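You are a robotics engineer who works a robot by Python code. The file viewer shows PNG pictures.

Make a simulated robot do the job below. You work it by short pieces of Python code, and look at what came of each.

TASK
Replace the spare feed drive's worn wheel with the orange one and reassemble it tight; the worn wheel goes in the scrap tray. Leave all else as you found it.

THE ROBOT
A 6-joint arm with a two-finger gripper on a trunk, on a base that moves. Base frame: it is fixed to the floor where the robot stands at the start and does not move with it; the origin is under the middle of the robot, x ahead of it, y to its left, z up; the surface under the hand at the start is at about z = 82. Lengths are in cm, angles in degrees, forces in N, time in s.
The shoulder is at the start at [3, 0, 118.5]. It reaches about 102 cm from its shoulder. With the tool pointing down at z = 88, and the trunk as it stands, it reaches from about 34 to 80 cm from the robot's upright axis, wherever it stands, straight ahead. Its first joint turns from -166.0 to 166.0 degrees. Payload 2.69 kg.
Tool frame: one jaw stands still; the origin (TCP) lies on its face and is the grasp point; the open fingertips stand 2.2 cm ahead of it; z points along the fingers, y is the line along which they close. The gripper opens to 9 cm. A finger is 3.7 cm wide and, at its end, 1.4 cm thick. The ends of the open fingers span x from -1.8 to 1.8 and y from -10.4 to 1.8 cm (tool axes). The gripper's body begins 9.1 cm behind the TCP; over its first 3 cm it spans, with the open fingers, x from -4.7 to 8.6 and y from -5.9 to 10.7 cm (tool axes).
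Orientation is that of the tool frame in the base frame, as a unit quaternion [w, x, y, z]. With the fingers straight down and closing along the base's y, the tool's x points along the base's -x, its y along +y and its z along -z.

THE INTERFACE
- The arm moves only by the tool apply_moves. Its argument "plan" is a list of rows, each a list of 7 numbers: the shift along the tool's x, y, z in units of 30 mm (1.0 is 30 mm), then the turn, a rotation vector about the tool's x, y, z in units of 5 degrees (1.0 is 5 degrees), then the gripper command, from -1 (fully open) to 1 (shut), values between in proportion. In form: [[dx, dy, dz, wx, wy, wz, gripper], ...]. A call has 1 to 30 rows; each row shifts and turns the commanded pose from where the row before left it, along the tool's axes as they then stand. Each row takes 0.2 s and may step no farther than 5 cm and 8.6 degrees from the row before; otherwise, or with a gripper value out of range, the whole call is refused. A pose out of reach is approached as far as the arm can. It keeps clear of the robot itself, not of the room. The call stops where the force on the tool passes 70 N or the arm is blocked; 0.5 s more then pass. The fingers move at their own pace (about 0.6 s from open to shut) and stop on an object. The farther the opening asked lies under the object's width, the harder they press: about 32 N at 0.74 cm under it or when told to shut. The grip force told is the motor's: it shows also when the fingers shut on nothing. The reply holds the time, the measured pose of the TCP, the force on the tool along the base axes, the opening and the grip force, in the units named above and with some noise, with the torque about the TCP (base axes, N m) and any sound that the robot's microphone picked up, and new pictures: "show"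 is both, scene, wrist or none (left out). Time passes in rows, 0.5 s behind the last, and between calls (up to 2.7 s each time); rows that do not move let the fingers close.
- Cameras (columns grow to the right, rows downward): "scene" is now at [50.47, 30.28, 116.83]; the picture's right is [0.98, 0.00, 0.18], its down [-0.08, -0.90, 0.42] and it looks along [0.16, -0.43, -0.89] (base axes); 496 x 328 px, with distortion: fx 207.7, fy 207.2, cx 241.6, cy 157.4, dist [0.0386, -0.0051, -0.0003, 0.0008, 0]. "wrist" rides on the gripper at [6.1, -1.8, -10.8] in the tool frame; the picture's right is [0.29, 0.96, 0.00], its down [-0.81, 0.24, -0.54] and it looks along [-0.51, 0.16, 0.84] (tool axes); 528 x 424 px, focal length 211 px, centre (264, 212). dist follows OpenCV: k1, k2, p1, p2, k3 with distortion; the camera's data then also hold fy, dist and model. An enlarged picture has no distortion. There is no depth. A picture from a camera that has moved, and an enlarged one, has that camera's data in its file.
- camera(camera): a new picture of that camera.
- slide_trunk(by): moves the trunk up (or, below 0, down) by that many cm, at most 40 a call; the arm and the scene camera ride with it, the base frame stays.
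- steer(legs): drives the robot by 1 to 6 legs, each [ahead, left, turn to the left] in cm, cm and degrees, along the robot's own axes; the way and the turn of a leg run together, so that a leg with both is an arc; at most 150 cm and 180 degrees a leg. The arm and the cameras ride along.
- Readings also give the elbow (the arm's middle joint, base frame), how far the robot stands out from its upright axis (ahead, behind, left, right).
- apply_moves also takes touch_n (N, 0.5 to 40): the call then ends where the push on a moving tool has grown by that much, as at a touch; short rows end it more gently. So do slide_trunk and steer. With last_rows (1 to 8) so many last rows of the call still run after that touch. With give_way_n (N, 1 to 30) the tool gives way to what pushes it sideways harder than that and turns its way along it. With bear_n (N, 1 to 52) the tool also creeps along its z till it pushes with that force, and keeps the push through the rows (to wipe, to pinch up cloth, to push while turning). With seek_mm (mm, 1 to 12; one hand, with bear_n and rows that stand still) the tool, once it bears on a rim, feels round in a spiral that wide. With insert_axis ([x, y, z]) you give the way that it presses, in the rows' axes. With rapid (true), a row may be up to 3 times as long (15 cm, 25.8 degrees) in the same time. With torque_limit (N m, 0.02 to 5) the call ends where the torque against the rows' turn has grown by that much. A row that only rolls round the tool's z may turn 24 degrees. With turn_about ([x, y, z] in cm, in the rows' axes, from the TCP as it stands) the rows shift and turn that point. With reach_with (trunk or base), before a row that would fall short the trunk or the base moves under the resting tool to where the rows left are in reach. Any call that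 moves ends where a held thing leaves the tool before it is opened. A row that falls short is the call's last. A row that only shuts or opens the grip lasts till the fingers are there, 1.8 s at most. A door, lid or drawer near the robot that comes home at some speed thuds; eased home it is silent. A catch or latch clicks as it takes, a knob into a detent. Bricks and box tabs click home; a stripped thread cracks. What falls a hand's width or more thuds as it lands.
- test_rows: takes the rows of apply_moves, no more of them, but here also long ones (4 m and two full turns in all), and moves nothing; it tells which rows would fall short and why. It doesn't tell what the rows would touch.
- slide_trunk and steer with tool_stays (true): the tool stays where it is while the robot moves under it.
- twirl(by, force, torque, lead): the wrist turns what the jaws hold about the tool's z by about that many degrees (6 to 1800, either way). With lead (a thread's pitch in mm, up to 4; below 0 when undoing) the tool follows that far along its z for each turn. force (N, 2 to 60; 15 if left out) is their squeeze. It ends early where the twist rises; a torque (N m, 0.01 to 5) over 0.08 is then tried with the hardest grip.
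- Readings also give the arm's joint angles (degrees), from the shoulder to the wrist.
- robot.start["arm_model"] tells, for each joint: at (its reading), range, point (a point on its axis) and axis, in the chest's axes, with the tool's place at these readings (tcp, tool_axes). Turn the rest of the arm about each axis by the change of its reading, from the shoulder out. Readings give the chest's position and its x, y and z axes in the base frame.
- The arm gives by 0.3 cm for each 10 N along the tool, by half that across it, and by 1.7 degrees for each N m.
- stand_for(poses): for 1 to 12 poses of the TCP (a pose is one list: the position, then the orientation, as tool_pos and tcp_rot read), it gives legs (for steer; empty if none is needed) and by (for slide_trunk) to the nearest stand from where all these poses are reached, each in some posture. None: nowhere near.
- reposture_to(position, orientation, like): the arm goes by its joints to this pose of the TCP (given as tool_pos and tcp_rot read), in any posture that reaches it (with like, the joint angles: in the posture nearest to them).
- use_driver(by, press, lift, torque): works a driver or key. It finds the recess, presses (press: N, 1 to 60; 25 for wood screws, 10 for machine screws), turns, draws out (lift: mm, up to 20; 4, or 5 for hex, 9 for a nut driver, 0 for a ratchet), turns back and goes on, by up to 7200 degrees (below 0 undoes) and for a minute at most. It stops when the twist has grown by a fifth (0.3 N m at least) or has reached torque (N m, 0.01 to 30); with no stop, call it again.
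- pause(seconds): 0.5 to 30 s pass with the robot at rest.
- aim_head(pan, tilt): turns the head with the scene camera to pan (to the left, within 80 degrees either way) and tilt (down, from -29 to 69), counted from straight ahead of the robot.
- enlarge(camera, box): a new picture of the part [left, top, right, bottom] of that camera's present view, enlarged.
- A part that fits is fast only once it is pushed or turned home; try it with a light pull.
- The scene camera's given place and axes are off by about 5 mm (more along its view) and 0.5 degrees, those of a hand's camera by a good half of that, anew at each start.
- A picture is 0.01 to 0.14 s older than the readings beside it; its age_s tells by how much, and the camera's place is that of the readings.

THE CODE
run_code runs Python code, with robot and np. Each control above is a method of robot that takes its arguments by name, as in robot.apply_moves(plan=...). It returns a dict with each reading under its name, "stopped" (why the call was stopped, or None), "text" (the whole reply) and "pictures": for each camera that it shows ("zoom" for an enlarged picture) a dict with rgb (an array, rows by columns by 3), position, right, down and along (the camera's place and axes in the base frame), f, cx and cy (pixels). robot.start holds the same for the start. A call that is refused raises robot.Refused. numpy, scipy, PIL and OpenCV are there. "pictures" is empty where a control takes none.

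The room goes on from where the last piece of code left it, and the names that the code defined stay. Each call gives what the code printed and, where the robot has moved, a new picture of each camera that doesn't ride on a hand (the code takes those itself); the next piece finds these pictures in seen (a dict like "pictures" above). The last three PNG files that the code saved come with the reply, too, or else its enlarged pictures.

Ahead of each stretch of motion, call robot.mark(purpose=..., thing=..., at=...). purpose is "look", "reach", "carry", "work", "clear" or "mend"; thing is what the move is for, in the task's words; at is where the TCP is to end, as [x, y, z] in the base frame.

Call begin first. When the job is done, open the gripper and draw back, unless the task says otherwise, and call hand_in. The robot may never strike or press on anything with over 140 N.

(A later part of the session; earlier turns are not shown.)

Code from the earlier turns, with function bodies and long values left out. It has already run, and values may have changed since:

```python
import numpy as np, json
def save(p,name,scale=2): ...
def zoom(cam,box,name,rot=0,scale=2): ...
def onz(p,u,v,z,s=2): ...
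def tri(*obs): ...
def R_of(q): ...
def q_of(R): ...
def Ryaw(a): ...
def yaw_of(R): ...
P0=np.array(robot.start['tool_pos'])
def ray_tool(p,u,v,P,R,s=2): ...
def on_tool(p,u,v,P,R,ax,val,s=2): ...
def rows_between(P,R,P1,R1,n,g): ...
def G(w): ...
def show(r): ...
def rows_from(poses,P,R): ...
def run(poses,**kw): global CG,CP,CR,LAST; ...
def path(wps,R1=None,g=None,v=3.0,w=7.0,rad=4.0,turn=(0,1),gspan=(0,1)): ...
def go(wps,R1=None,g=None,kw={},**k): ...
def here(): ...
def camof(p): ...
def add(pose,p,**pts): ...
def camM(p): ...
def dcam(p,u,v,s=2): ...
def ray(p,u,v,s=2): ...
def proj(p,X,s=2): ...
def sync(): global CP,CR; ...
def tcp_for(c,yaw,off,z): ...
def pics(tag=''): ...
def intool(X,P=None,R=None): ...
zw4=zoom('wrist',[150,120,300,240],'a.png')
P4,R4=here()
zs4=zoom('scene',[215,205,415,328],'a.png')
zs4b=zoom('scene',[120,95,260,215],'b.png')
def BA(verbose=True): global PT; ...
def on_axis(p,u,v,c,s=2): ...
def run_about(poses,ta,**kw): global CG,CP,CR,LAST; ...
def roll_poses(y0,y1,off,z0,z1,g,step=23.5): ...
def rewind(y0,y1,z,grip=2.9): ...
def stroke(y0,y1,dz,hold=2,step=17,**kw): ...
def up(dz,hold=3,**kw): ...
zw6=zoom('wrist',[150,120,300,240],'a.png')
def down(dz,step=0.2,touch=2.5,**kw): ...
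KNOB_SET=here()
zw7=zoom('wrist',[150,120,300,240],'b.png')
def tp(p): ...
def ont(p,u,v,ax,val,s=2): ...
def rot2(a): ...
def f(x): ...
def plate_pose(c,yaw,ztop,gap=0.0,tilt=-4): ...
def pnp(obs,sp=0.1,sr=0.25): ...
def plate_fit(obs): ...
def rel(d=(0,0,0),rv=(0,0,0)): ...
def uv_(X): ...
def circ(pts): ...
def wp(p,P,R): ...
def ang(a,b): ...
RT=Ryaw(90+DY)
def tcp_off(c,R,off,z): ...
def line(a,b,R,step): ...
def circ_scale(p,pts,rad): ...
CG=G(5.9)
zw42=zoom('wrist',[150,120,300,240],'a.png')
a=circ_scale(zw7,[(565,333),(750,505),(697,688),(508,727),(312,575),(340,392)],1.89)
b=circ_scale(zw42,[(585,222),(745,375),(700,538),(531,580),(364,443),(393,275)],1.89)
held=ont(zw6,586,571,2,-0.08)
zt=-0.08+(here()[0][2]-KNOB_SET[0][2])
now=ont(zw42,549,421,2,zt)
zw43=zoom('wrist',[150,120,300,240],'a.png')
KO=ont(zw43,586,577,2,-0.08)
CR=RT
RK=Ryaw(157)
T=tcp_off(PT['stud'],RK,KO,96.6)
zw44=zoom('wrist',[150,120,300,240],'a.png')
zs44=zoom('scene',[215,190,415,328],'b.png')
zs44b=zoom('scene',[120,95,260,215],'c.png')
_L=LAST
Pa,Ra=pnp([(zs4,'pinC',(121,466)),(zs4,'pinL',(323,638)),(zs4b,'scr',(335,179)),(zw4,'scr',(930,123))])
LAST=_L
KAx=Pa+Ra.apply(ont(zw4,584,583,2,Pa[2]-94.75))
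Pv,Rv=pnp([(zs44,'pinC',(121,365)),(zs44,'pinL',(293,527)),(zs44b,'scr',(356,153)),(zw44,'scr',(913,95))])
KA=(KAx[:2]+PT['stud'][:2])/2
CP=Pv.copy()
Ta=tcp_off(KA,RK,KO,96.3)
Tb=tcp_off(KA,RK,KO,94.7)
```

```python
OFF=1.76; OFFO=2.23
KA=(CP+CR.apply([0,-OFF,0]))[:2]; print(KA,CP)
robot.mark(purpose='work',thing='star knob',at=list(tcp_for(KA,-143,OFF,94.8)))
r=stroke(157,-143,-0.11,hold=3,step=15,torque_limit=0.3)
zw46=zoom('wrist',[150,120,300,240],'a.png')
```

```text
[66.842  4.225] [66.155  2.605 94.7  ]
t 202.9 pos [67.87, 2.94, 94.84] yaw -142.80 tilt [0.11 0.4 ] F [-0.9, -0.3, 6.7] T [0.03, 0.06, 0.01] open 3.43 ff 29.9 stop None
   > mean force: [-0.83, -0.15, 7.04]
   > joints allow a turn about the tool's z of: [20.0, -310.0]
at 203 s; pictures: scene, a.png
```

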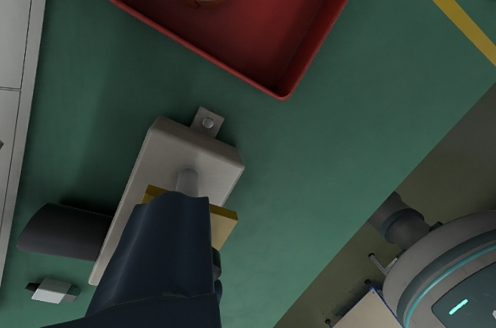

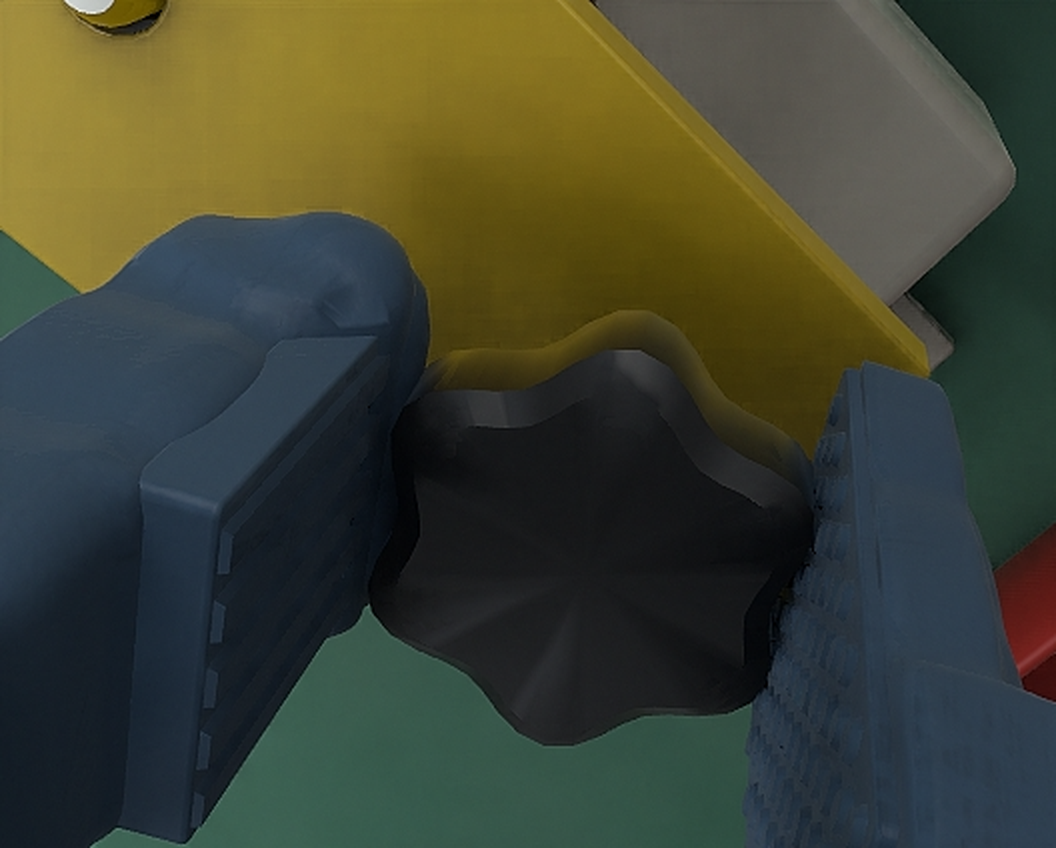

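```python
r=up(0.42,hold=2)
if r['mean force'][2]<-2:
    robot.mark(purpose='work',thing='star knob',at=list(tcp_for(KA,-143,OFF,94.7)))
    r=rewind(-143,157,94.8,grip=2.6)
    if not r['stopped'] and abs(r['opening']-3.45)<0.12 and np.linalg.norm(r['mean force'])<12:
        r=stroke(157,-143,-0.16,hold=2,step=15,torque_limit=0.25)
zw47=zoom('wrist',[150,120,300,240],'a.png')
```

```text
t 203.6 pos [67.87, 2.95, 94.85] yaw -142.80 tilt [0.14 0.29] F [0.6, -0.7, -1.7] T [-0.02, -0.05, 0.03] open 3.43 ff 30.0 stop None
   > mean force: [-0.27, -0.91, -0.82]
   > joints allow a turn about the tool's z of: [20.0, -310.0]
at 204 s; pictures: scene, a.png
```

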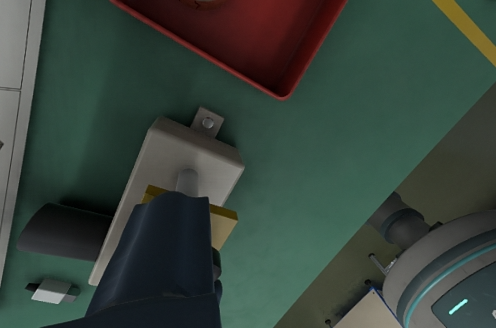

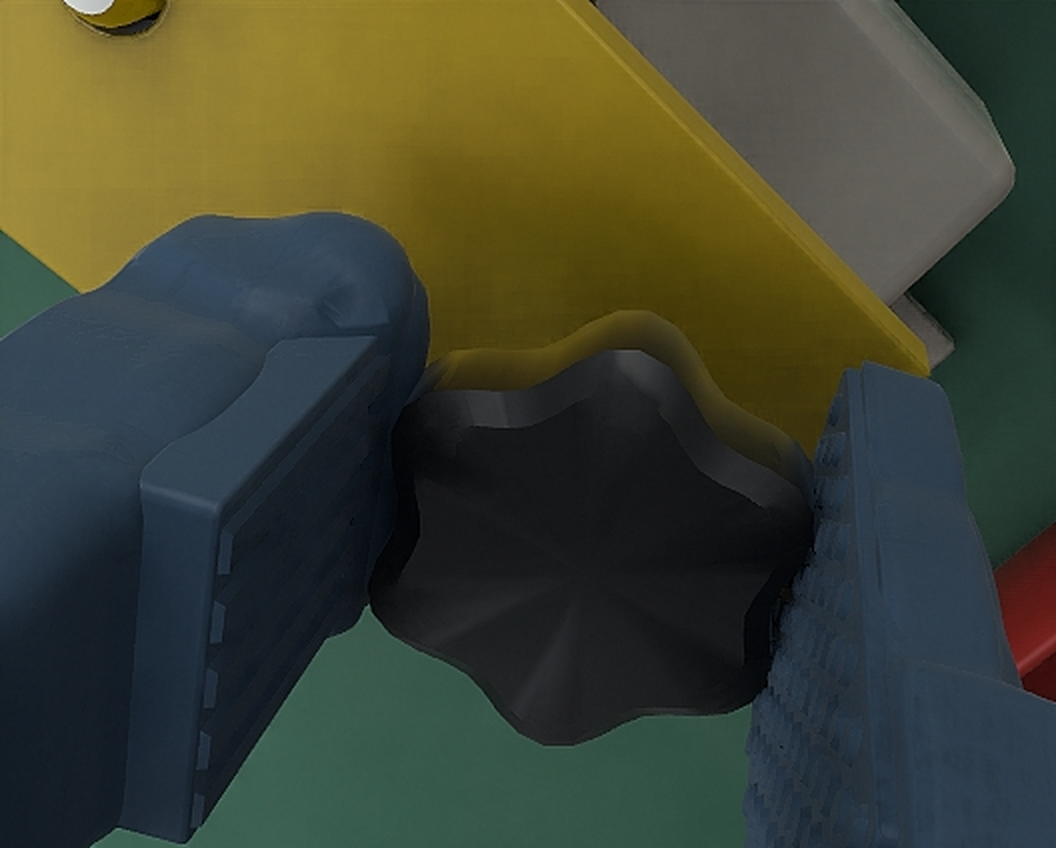

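```python
robot.mark(purpose='work',thing='star knob',at=list(tcp_for(KA,-143,OFF,94.7)))
r=rewind(-143,157,94.8,grip=2.6)
zw48=zoom('wrist',[150,120,300,240],'b.png')
if not r['stopped'] and abs(r['opening']-3.45)<0.12 and np.linalg.norm(r['mean force'])<12:
    r=stroke(157,-143,-0.2,hold=2,step=15,torque_limit=0.25)
zw49=zoom('wrist',[150,120,300,240],'a.png')
```

```text
t 208.8 pos [66.12, 2.84, 94.82] yaw 157.27 tilt [ 0.2  -0.16] F [1.3, -0.8, 1.0] T [-0.03, 0.04, 0.01] open 3.43 ff 25.4 stop None
   > mean force: [0.47, -0.47, 1.41]
   > joints allow a turn about the tool's z of: [320.0, -10.0]
t 213.7 pos [67.87, 2.86, 94.75] yaw -143.17 tilt [0.07 0.14] F [-1.5, 0.0, 3.5] T [0.01, -0.04, 0.03] open 3.43 ff 31.6 stop None
   > mean force: [-0.8, -1.32, 3.26]
   > joints allow a turn about the tool's z of: [20.0, -310.0]
at 214 s; pictures: scene, b.png, a.png
```

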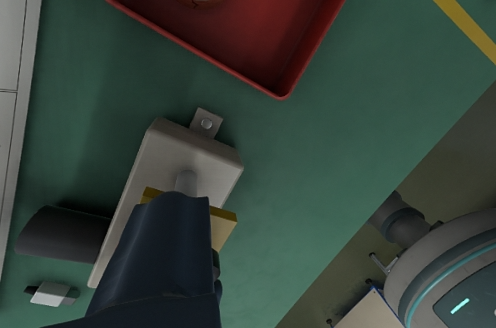

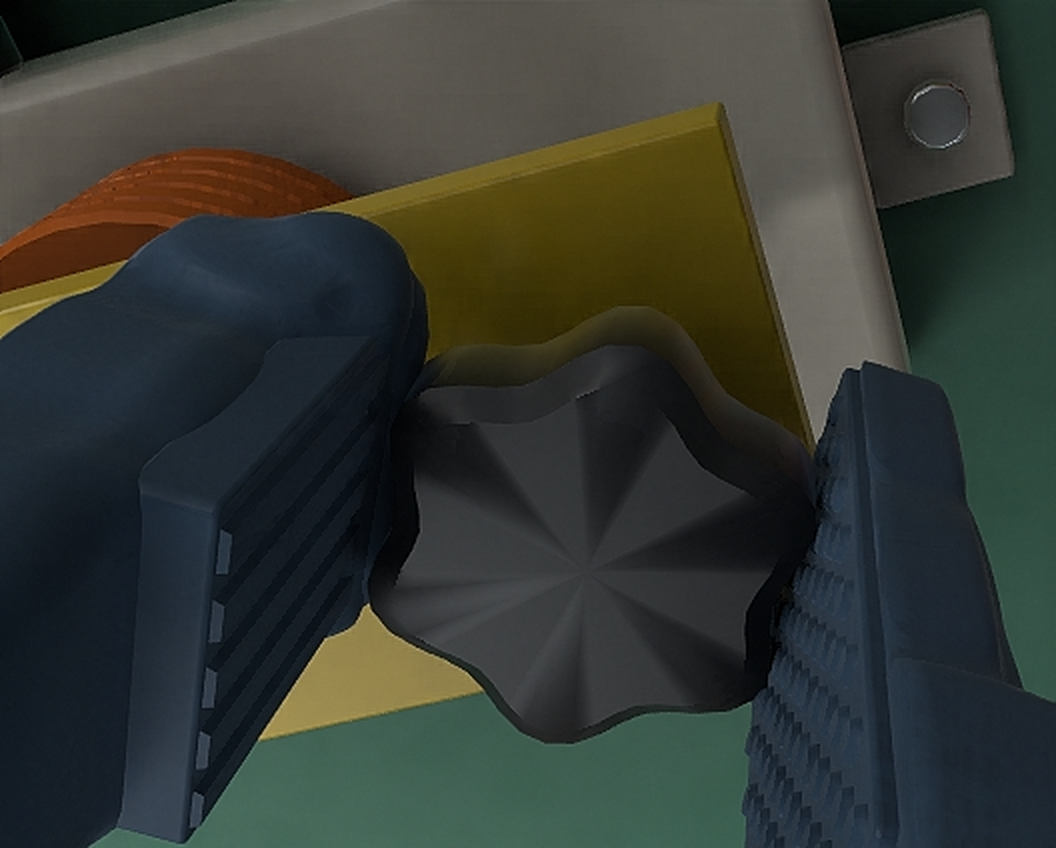

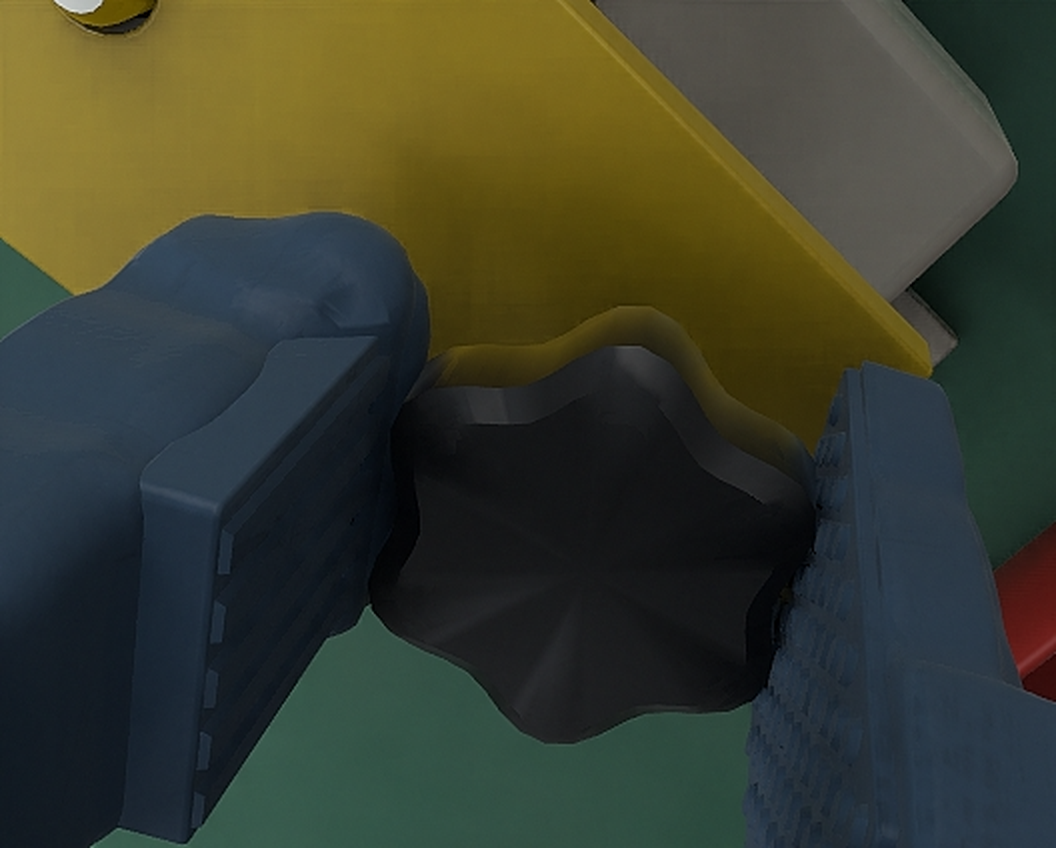

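```python
robot.mark(purpose='work',thing='star knob',at=list(tcp_for(KA,-143,OFF,94.6)))
r=rewind(-143,157,94.7,grip=2.5)
zw50=zoom('wrist',[150,120,300,240],'b.png')
if not r['stopped'] and abs(r['opening']-3.45)<0.12 and np.linalg.norm(r['mean force'])<12:
    r=stroke(157,-143,-0.16,hold=0,step=10.5,torque_limit=0.2)
zw51=zoom('wrist',[150,120,300,240],'a.png')
```

```text
t 218.9 pos [66.14, 2.74, 94.73] yaw 157.16 tilt [-0.36 -0.04] F [-0.4, 0.5, 0.9] T [-0.1, 0.07, 0.05] open 3.43 ff 29.1 stop None
   > mean force: [0.05, -0.24, 0.53]
   > joints allow a turn about the tool's z of: [320.0, -10.0]
t 225.3 pos [67.75, 2.93, 94.67] yaw -143.17 tilt [0.11 0.04] F [-1.3, 0.1, 3.2] T [-0.03, 0.01, 0.06] open 3.43 ff 29.3 stop None
   > joints allow a turn about the tool's z of: [20.0, -310.0]
at 225 s; pictures: scene, b.png, a.png
```

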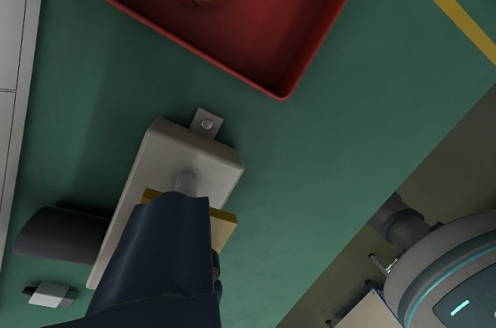

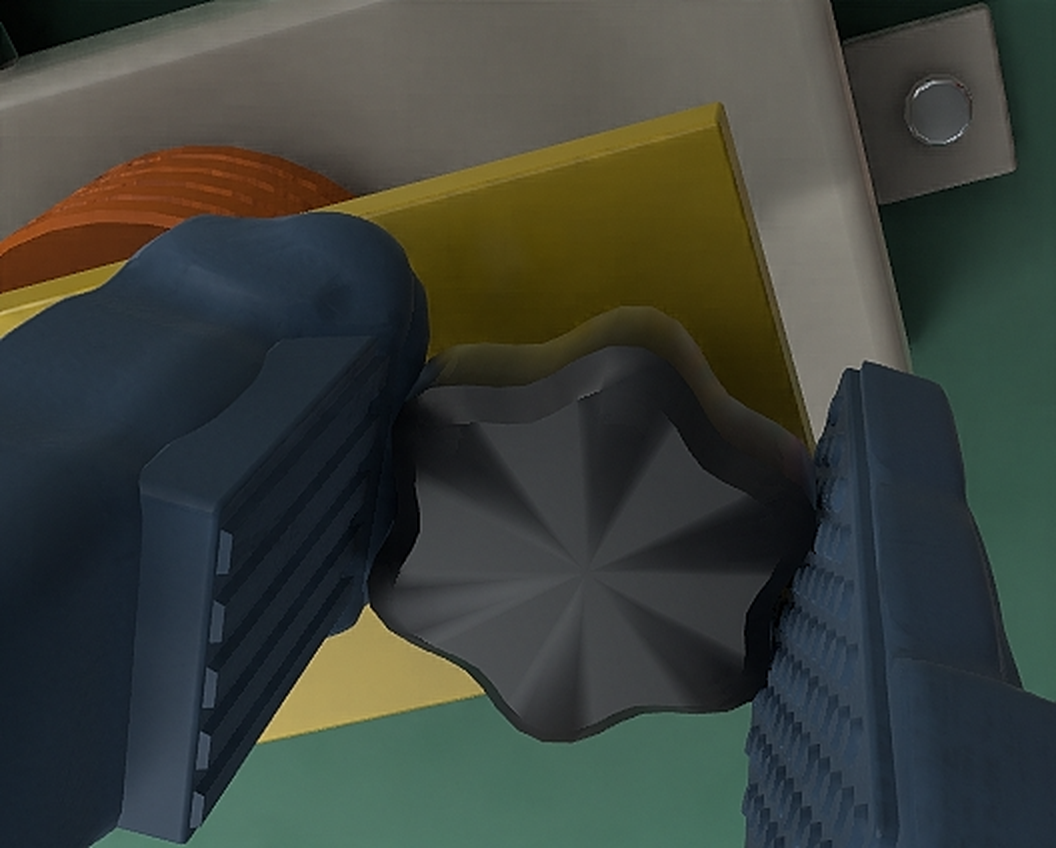

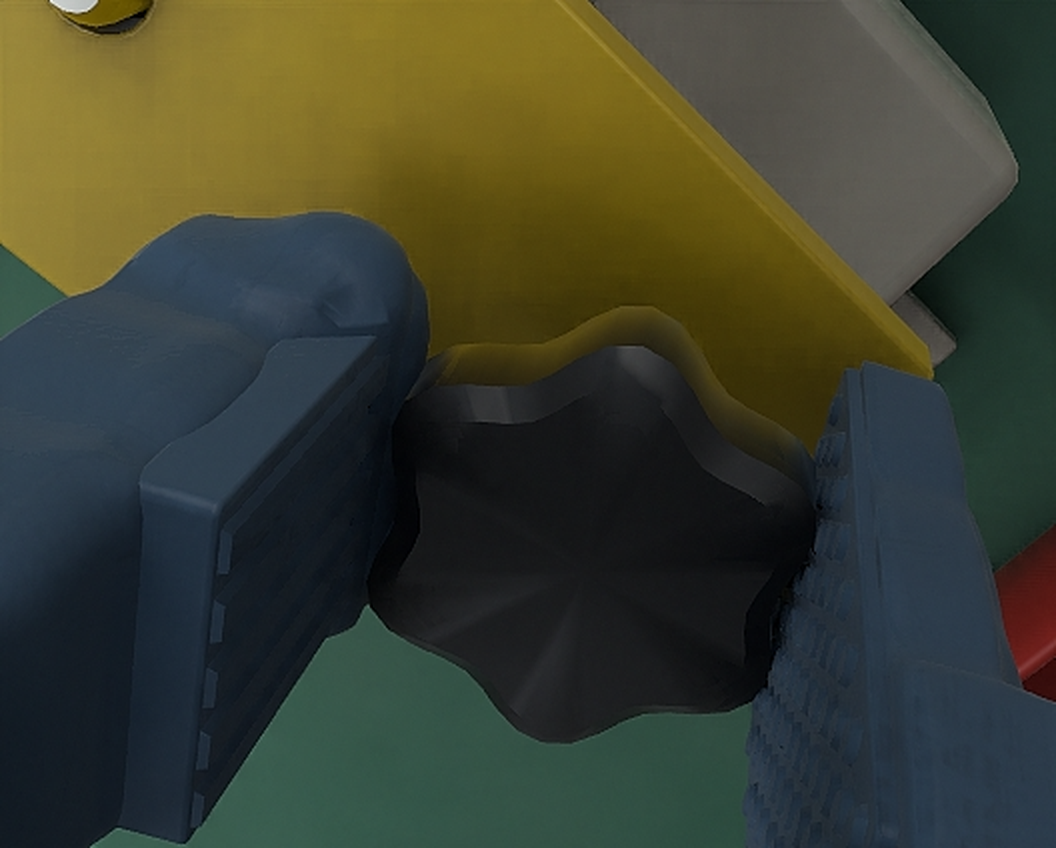

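```python
robot.mark(purpose='work',thing='star knob',at=list(tcp_for(KA,-43,OFF,94.55)))
r=rewind(-143,157,94.6,grip=2.4)
if not r['stopped'] and abs(r['opening']-3.45)<0.12 and np.linalg.norm(r['mean force'])<12:
    r=stroke(157,-43,-0.09,hold=0,step=7,torque_limit=0.2)
    if not r['stopped']:
        r=stroke(-43,-143,-0.035,hold=0,step=6,torque_limit=0.2)
zw52=zoom('wrist',[150,120,300,240],'a.png')
```

```text
t 230.7 pos [66.14, 2.78, 94.24] yaw 157.04 tilt [-0.34 -0.52] F [0.3, -0.8, -0.3] T [-0.44, 0.21, 0.02] open 3.33 ff 28.4 stop None
   > mean force: [0.74, -0.06, 0.34]
   > joints allow a turn about the tool's z of: [320.0, -10.0]
at 231 s; pictures: scene, a.png
```

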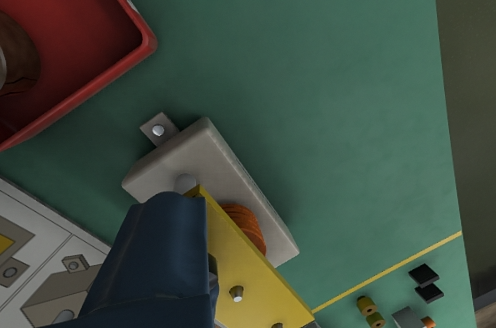

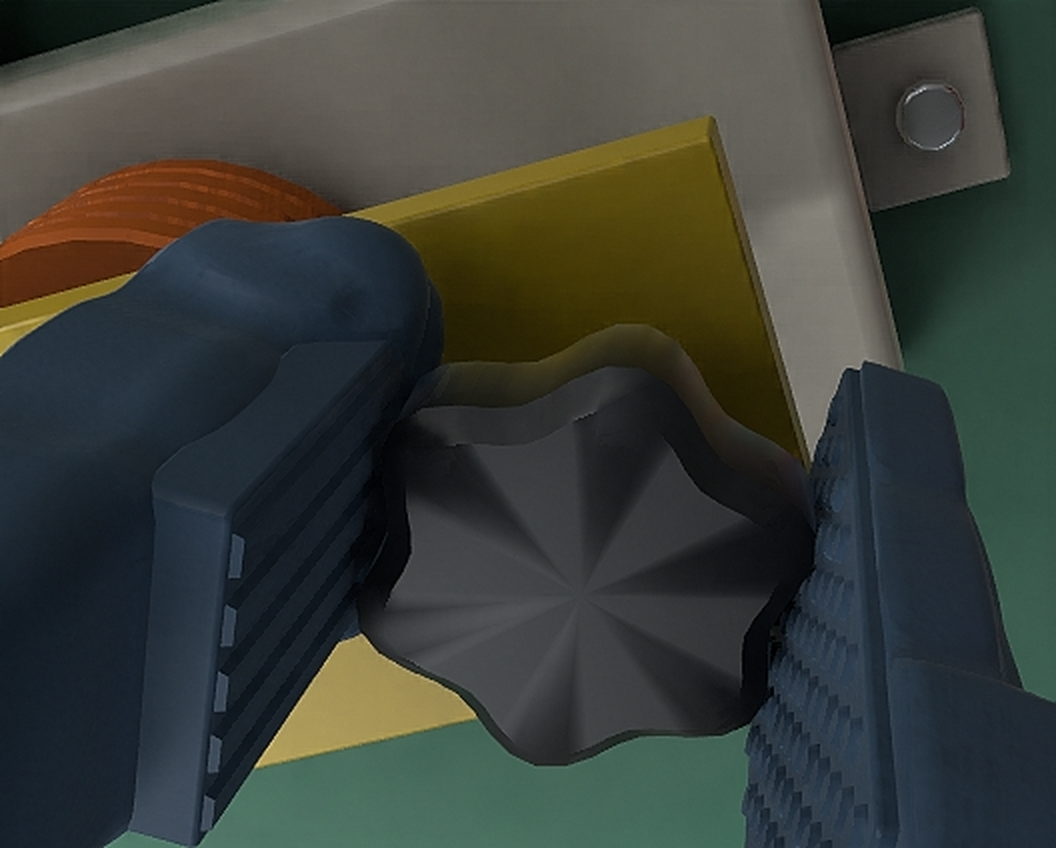

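```python
print(r['text'])
robot.mark(purpose='mend',thing='star knob',at=list(CP+[0,0,0.25]))
p=CP+CR.apply([0,0.2,0])
r=run([(CP.copy(),CR,G(4.1)),(p+[0,0,0.2],CR,G(4.1))])
dz=94.85-r['tool_pos'][2]; print(dz)
T=tcp_for(KA,157,OFF,CP[2]+np.clip(dz,-0.1,0.5))
r=run([(T,CR,G(3.8))]+[(T,CR,G(2.6))]*3)
zw53=zoom('wrist',[150,120,300,240],'a.png')
```

```text
t: 230.7
tool_pos: [66.14, 2.78, 94.24]
tcp_rot: [0.005, 0.98, -0.199, -0.002]
wrist_force: [0.3, -0.8, -0.3]
mean force: [0.74, -0.06, 0.34]
wrist_torque: [-0.44, 0.21, 0.02]
opening: 3.33
finger_force: 28.4
joint angles: [-2.7, 49.5, 0.0, 85.0, -0.9, 45.6, -153.8]
elbow: [36.48, 1.69, 141.96]
joints allow a turn about the tool's z of: [320.0, -10.0]
trunk travel left (down, up): [-25.4, 28.6]
robot x, y, heading: [0.15, 0.08, -0.0]
stands out: [75.0, 27.0, 27.0, 27.0]
chest position: [0.47, 0.02, 118.53]
chest axes: [[1.0, 0.0, -0.0043], [0.0, 1.0, -0.0002], [0.0043, 0.0002, 1.0]]
head pan, tilt: [-10.4, 25.3]
t 232.6 pos [66.16, 2.52, 94.61] yaw 157.04 tilt [-0.09  0.14] F [-0.1, 0.3, -0.2] T [-0.01, 0.01, 0.0] open 4.15 ff 0.0 stop None
   > joints allow a turn about the tool's z of: [320.0, -10.0]
0.23999999999999488
t 233.6 pos [66.09, 2.65, 94.74] yaw 157.04 tilt [ 0.2  -0.16] F [0.2, -1.0, 1.0] T [-0.13, 0.02, -0.03] open 3.44 ff 26.3 stop None
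   > mean force: [0.43, -1.34, 0.08]
   > joints allow a turn about the tool's z of: [320.0, -10.0]
at 234 s; pictures: scene, a.png
```

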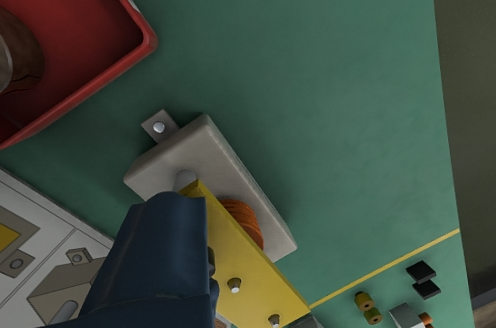

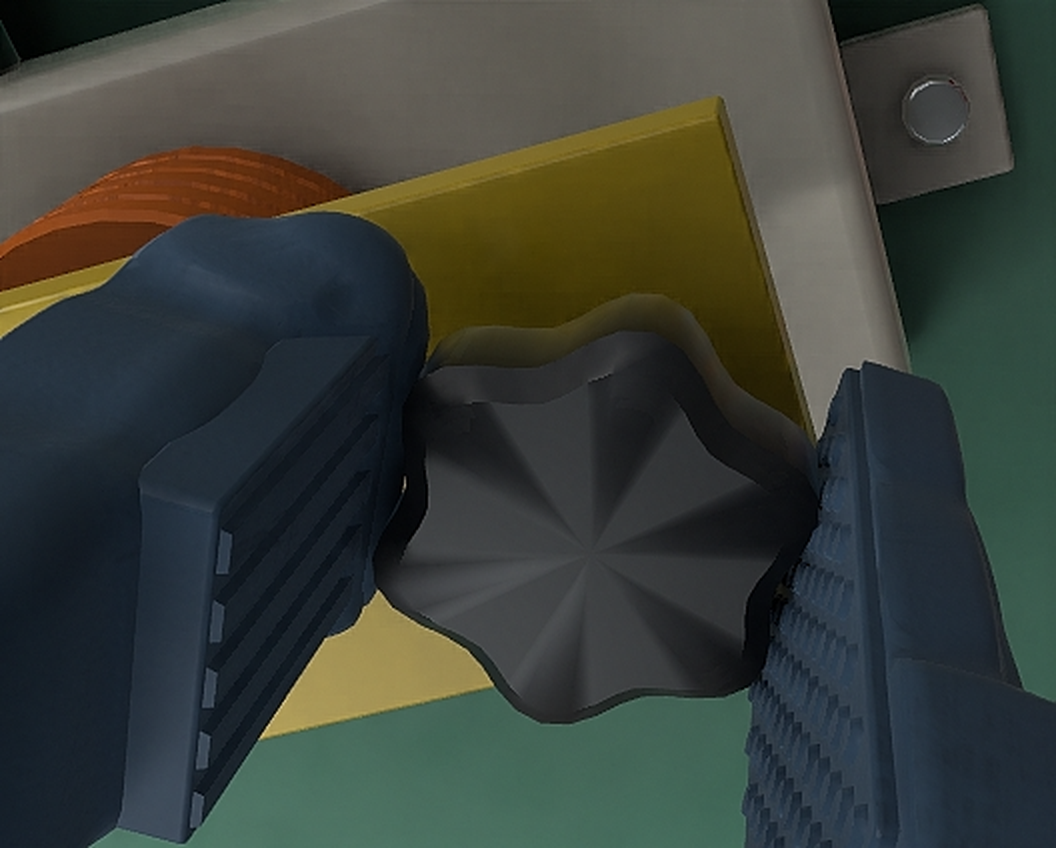

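```python
robot.mark(purpose='work',thing='star knob',at=list(tcp_for(KA,-43,OFF,94.7)))
r=stroke(157,-43,-0.07,hold=0,step=7,torque_limit=0.2)
if not r['stopped']:
    r=stroke(-43,-143,-0.035,hold=0,step=6,torque_limit=0.2)
zw54=zoom('wrist',[150,120,300,240],'a.png')
```

```text
t 241.4 pos [67.7, 5.81, 94.72] yaw -25.88 tilt [ 0.11 -0.03] F [1.6, 1.5, 0.2] T [0.03, 0.0, -0.08] open 3.44 ff 26.3 stop stopped in row 28: the torque grew by the amount asked; the commanded pose is now the measured one
   > joints allow a turn about the tool's z of: [140.0, -200.0]
   > stopped in row 28: the torque grew by the amount asked; the commanded pose is now the measured one
at 241 s; pictures: scene, a.png
```

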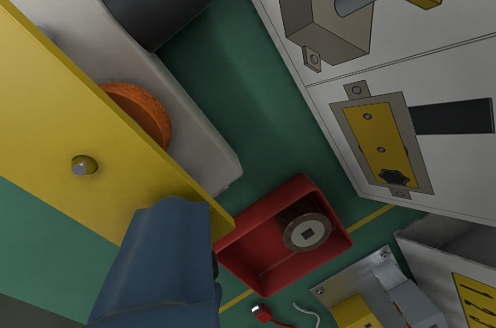

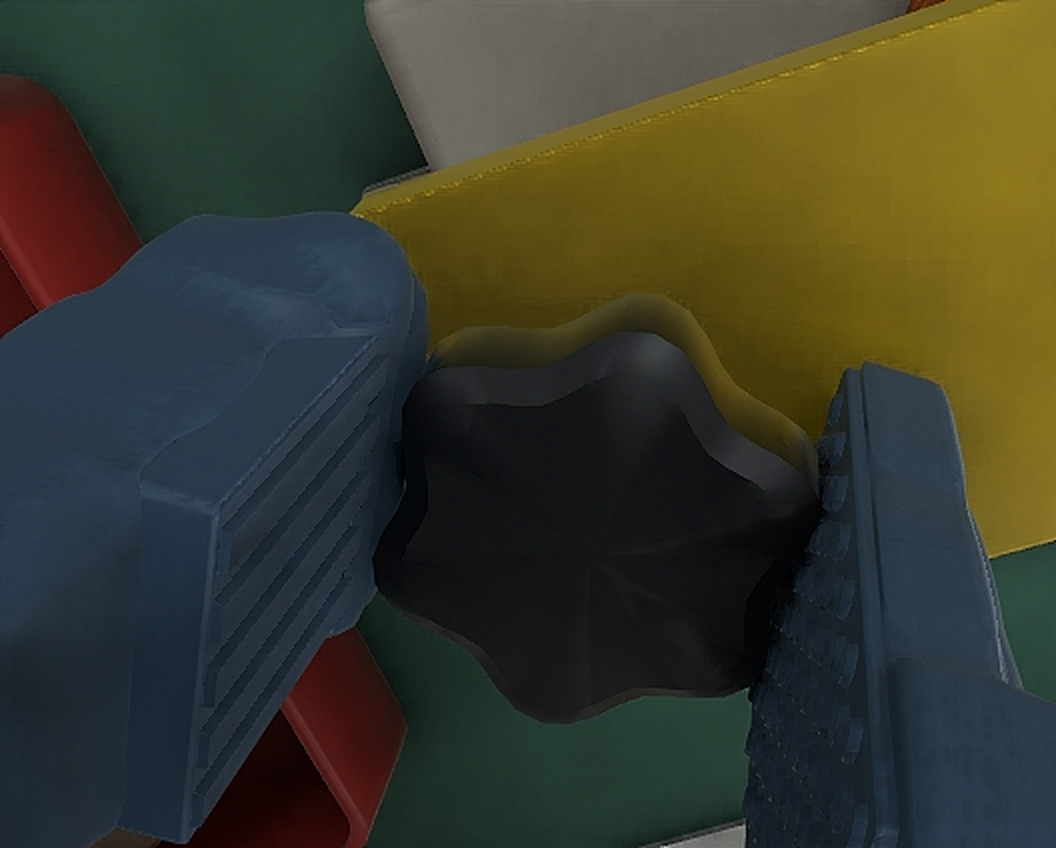

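```python
def tz(r):
    R=R_of(r['tcp_rot']); a=R.apply([0,-OFF,0])/100; F=np.array(r.get('mean force',r['wrist_force']))
    return round(float(r['wrist_torque'][2]-np.cross(a,F)[2]),3)
def turn(deg,step,lim,hold=2):
    global LAST,CG
    n=int(np.ceil(deg/step)); CG=1.0
    r=robot.apply_moves(plan=[[0,0,0,0,0,deg/n/5,1]]*n+[[0,0,0,0,0,0,1]]*hold,turn_about=[0.05,-OFF,0],torque_limit=lim); LAST=r; sync(); show(r); print('   torque',tz(r)); return r
robot.mark(purpose='work',thing='star knob',at=list(tcp_for(KA,-45,OFF,94.7)))
r=turn(10,2,0.55)
zw55=zoom('wrist',[150,120,300,240],'a.png')
```

```text
t 243.2 pos [67.89, 5.68, 94.77] yaw -35.89 tilt [0.04 0.11] F [-1.7, 0.7, -1.2] T [0.08, -0.04, 0.02] open 3.44 ff 26.6 stop None
   > mean force: [-1.51, 0.83, -0.32]
   > joints allow a turn about the tool's z of: [130.0, -210.0]
   torque 0.05
at 243 s; pictures: scene, a.png
```

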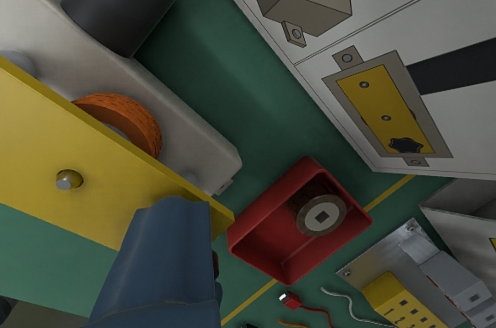

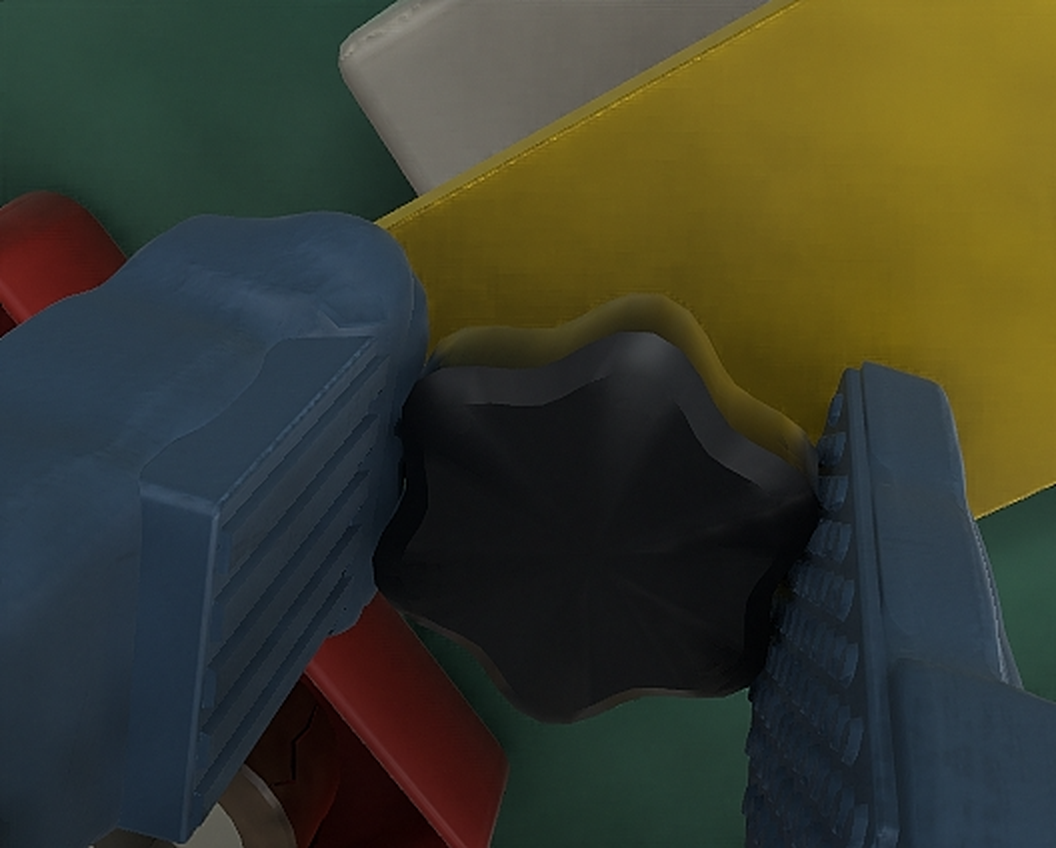

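```python
r=turn(75,3,0.6,hold=0)
zw56=zoom('wrist',[150,120,300,240],'a.png')
```

```text
t 246.2 pos [68.16, 5.34, 94.65] yaw -50.31 tilt [-0.15 -0.06] F [0.0, -0.1, 0.1] T [0.13, -0.3, -0.1] open 3.44 ff 26.2 stop stopped in row 6: the torque grew by the amount asked; the commanded pose is now the measured one
   > joints allow a turn about the tool's z of: [110.0, -220.0]
   > stopped in row 6: the torque grew by the amount asked; the commanded pose is now the measured one
   torque -0.101
at 246 s; pictures: scene, a.png
```

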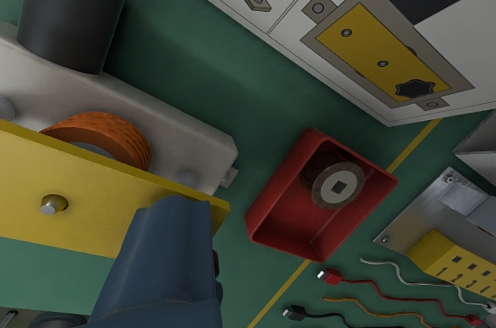

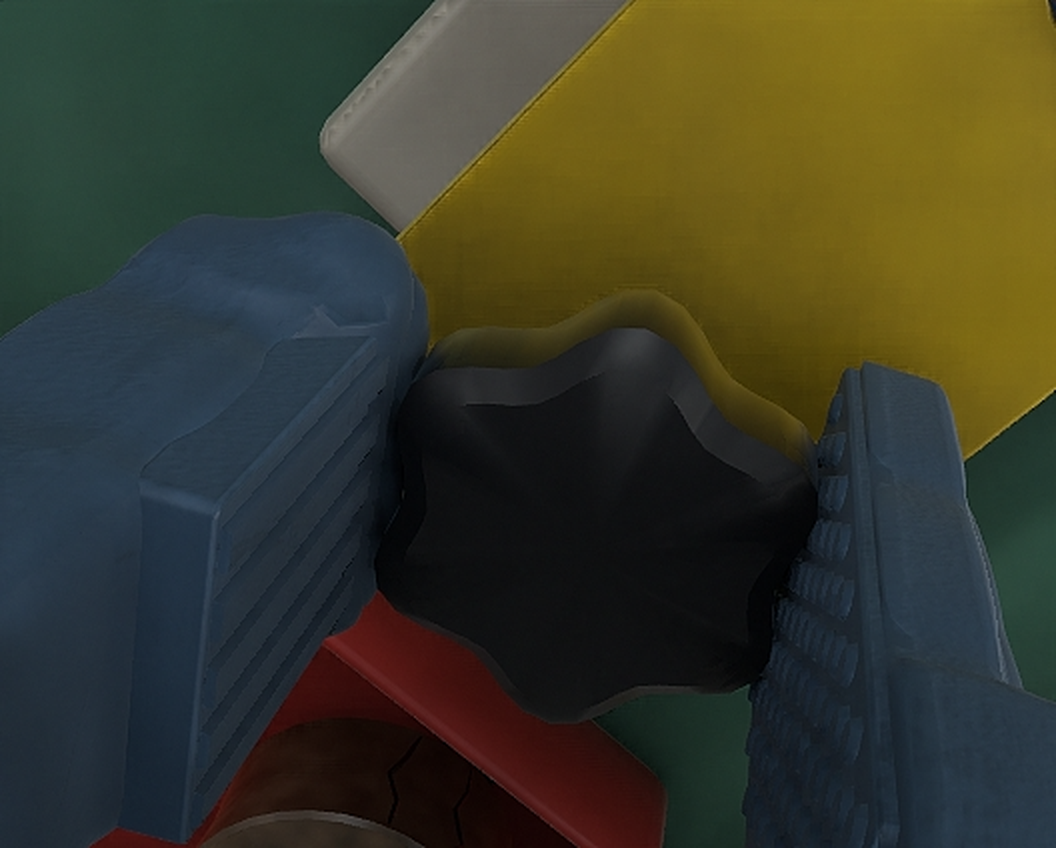

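```python
r=turn(2,0.5,1.0,hold=3)
zw57=zoom('wrist',[150,120,300,240],'a.png')
```

```text
t 248.0 pos [68.17, 5.33, 94.64] yaw -51.18 tilt [-0.2  -0.16] F [1.7, 1.9, 2.6] T [-0.12, 0.27, 0.29] open 3.44 ff 26.1 stop None
   > mean force: [2.3, 2.12, 1.29]
   > joints allow a turn about the tool's z of: [110.0, -230.0]
   torque 0.294
at 248 s; pictures: scene, a.png
```

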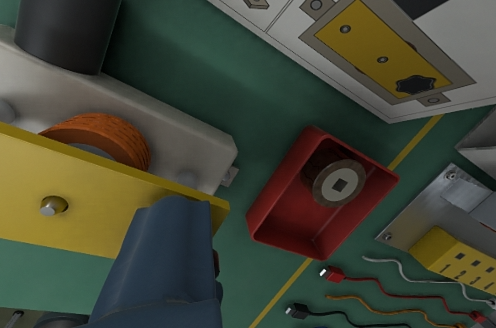

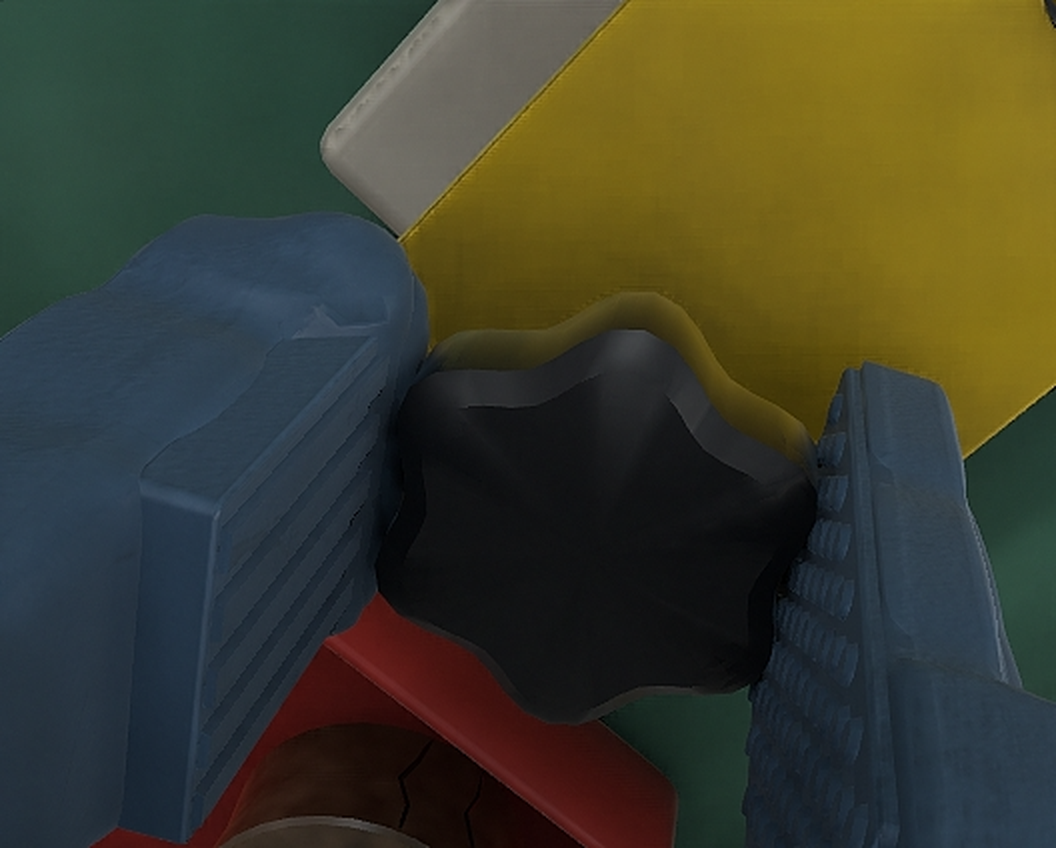

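```python
r=turn(2,0.5,0.45,hold=3)
zw58=zoom('wrist',[150,120,300,240],'a.png')
```

```text
t 249.9 pos [68.2, 5.29, 94.64] yaw -53.23 tilt [-0.31 -0.1 ] F [-1.4, 0.5, 0.7] T [-0.14, 0.24, 0.3] open 3.44 ff 26.1 stop None
   > mean force: [-0.95, 0.78, 1.03]
   > joints allow a turn about the tool's z of: [110.0, -230.0]
   torque 0.321
at 250 s; pictures: scene, a.png
```

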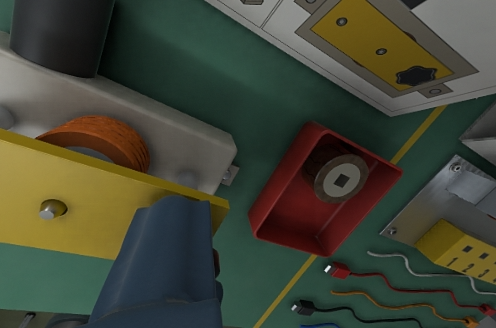

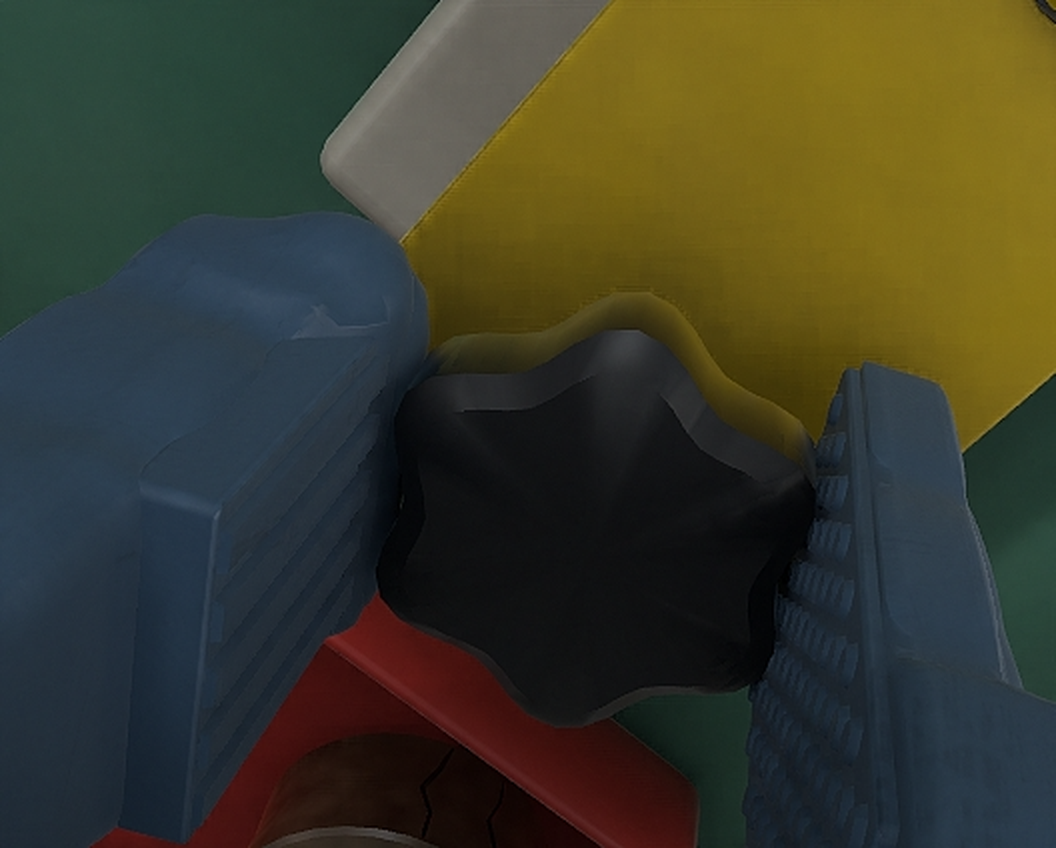

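```python
robot.mark(purpose='clear',thing='star knob',at=list(P0))
p=CP+CR.apply([0,0.5,-0.1])
r=run([(CP.copy(),CR,G(4.8)),(p,CR,G(4.8))])
r=go([CP+[0,0,9],P0],Ryaw(0),-1.0,rad=5,turn=(0.15,1),gspan=(0.15,0.6))
w60=pics()
zs60=zoom('scene',[270,140,350,255],'a.png')
zw60=zoom('wrist',[92,160,237,250],'b.png')
```

```text
t 251.2 pos [68.63, 5.5, 94.67] yaw -53.75 tilt [-0.26 -0.25] F [-0.1, -0.2, -0.1] T [0.0, -0.07, 0.0] open 4.84 ff 0.0 stop None
   > joints allow a turn about the tool's z of: [110.0, -230.0]
t 255.4 pos [48.93, 23.17, 109.89] yaw -0.80 tilt [ 0.23 -0.35] F [0.7, 0.2, -0.7] T [-0.02, 0.0, 0.01] open 8.91 ff 0.1 stop None
   > joints allow a turn about the tool's z of: [140.0, -200.0]
at 255 s; pictures: scene, w.png, a.png, b.png
```

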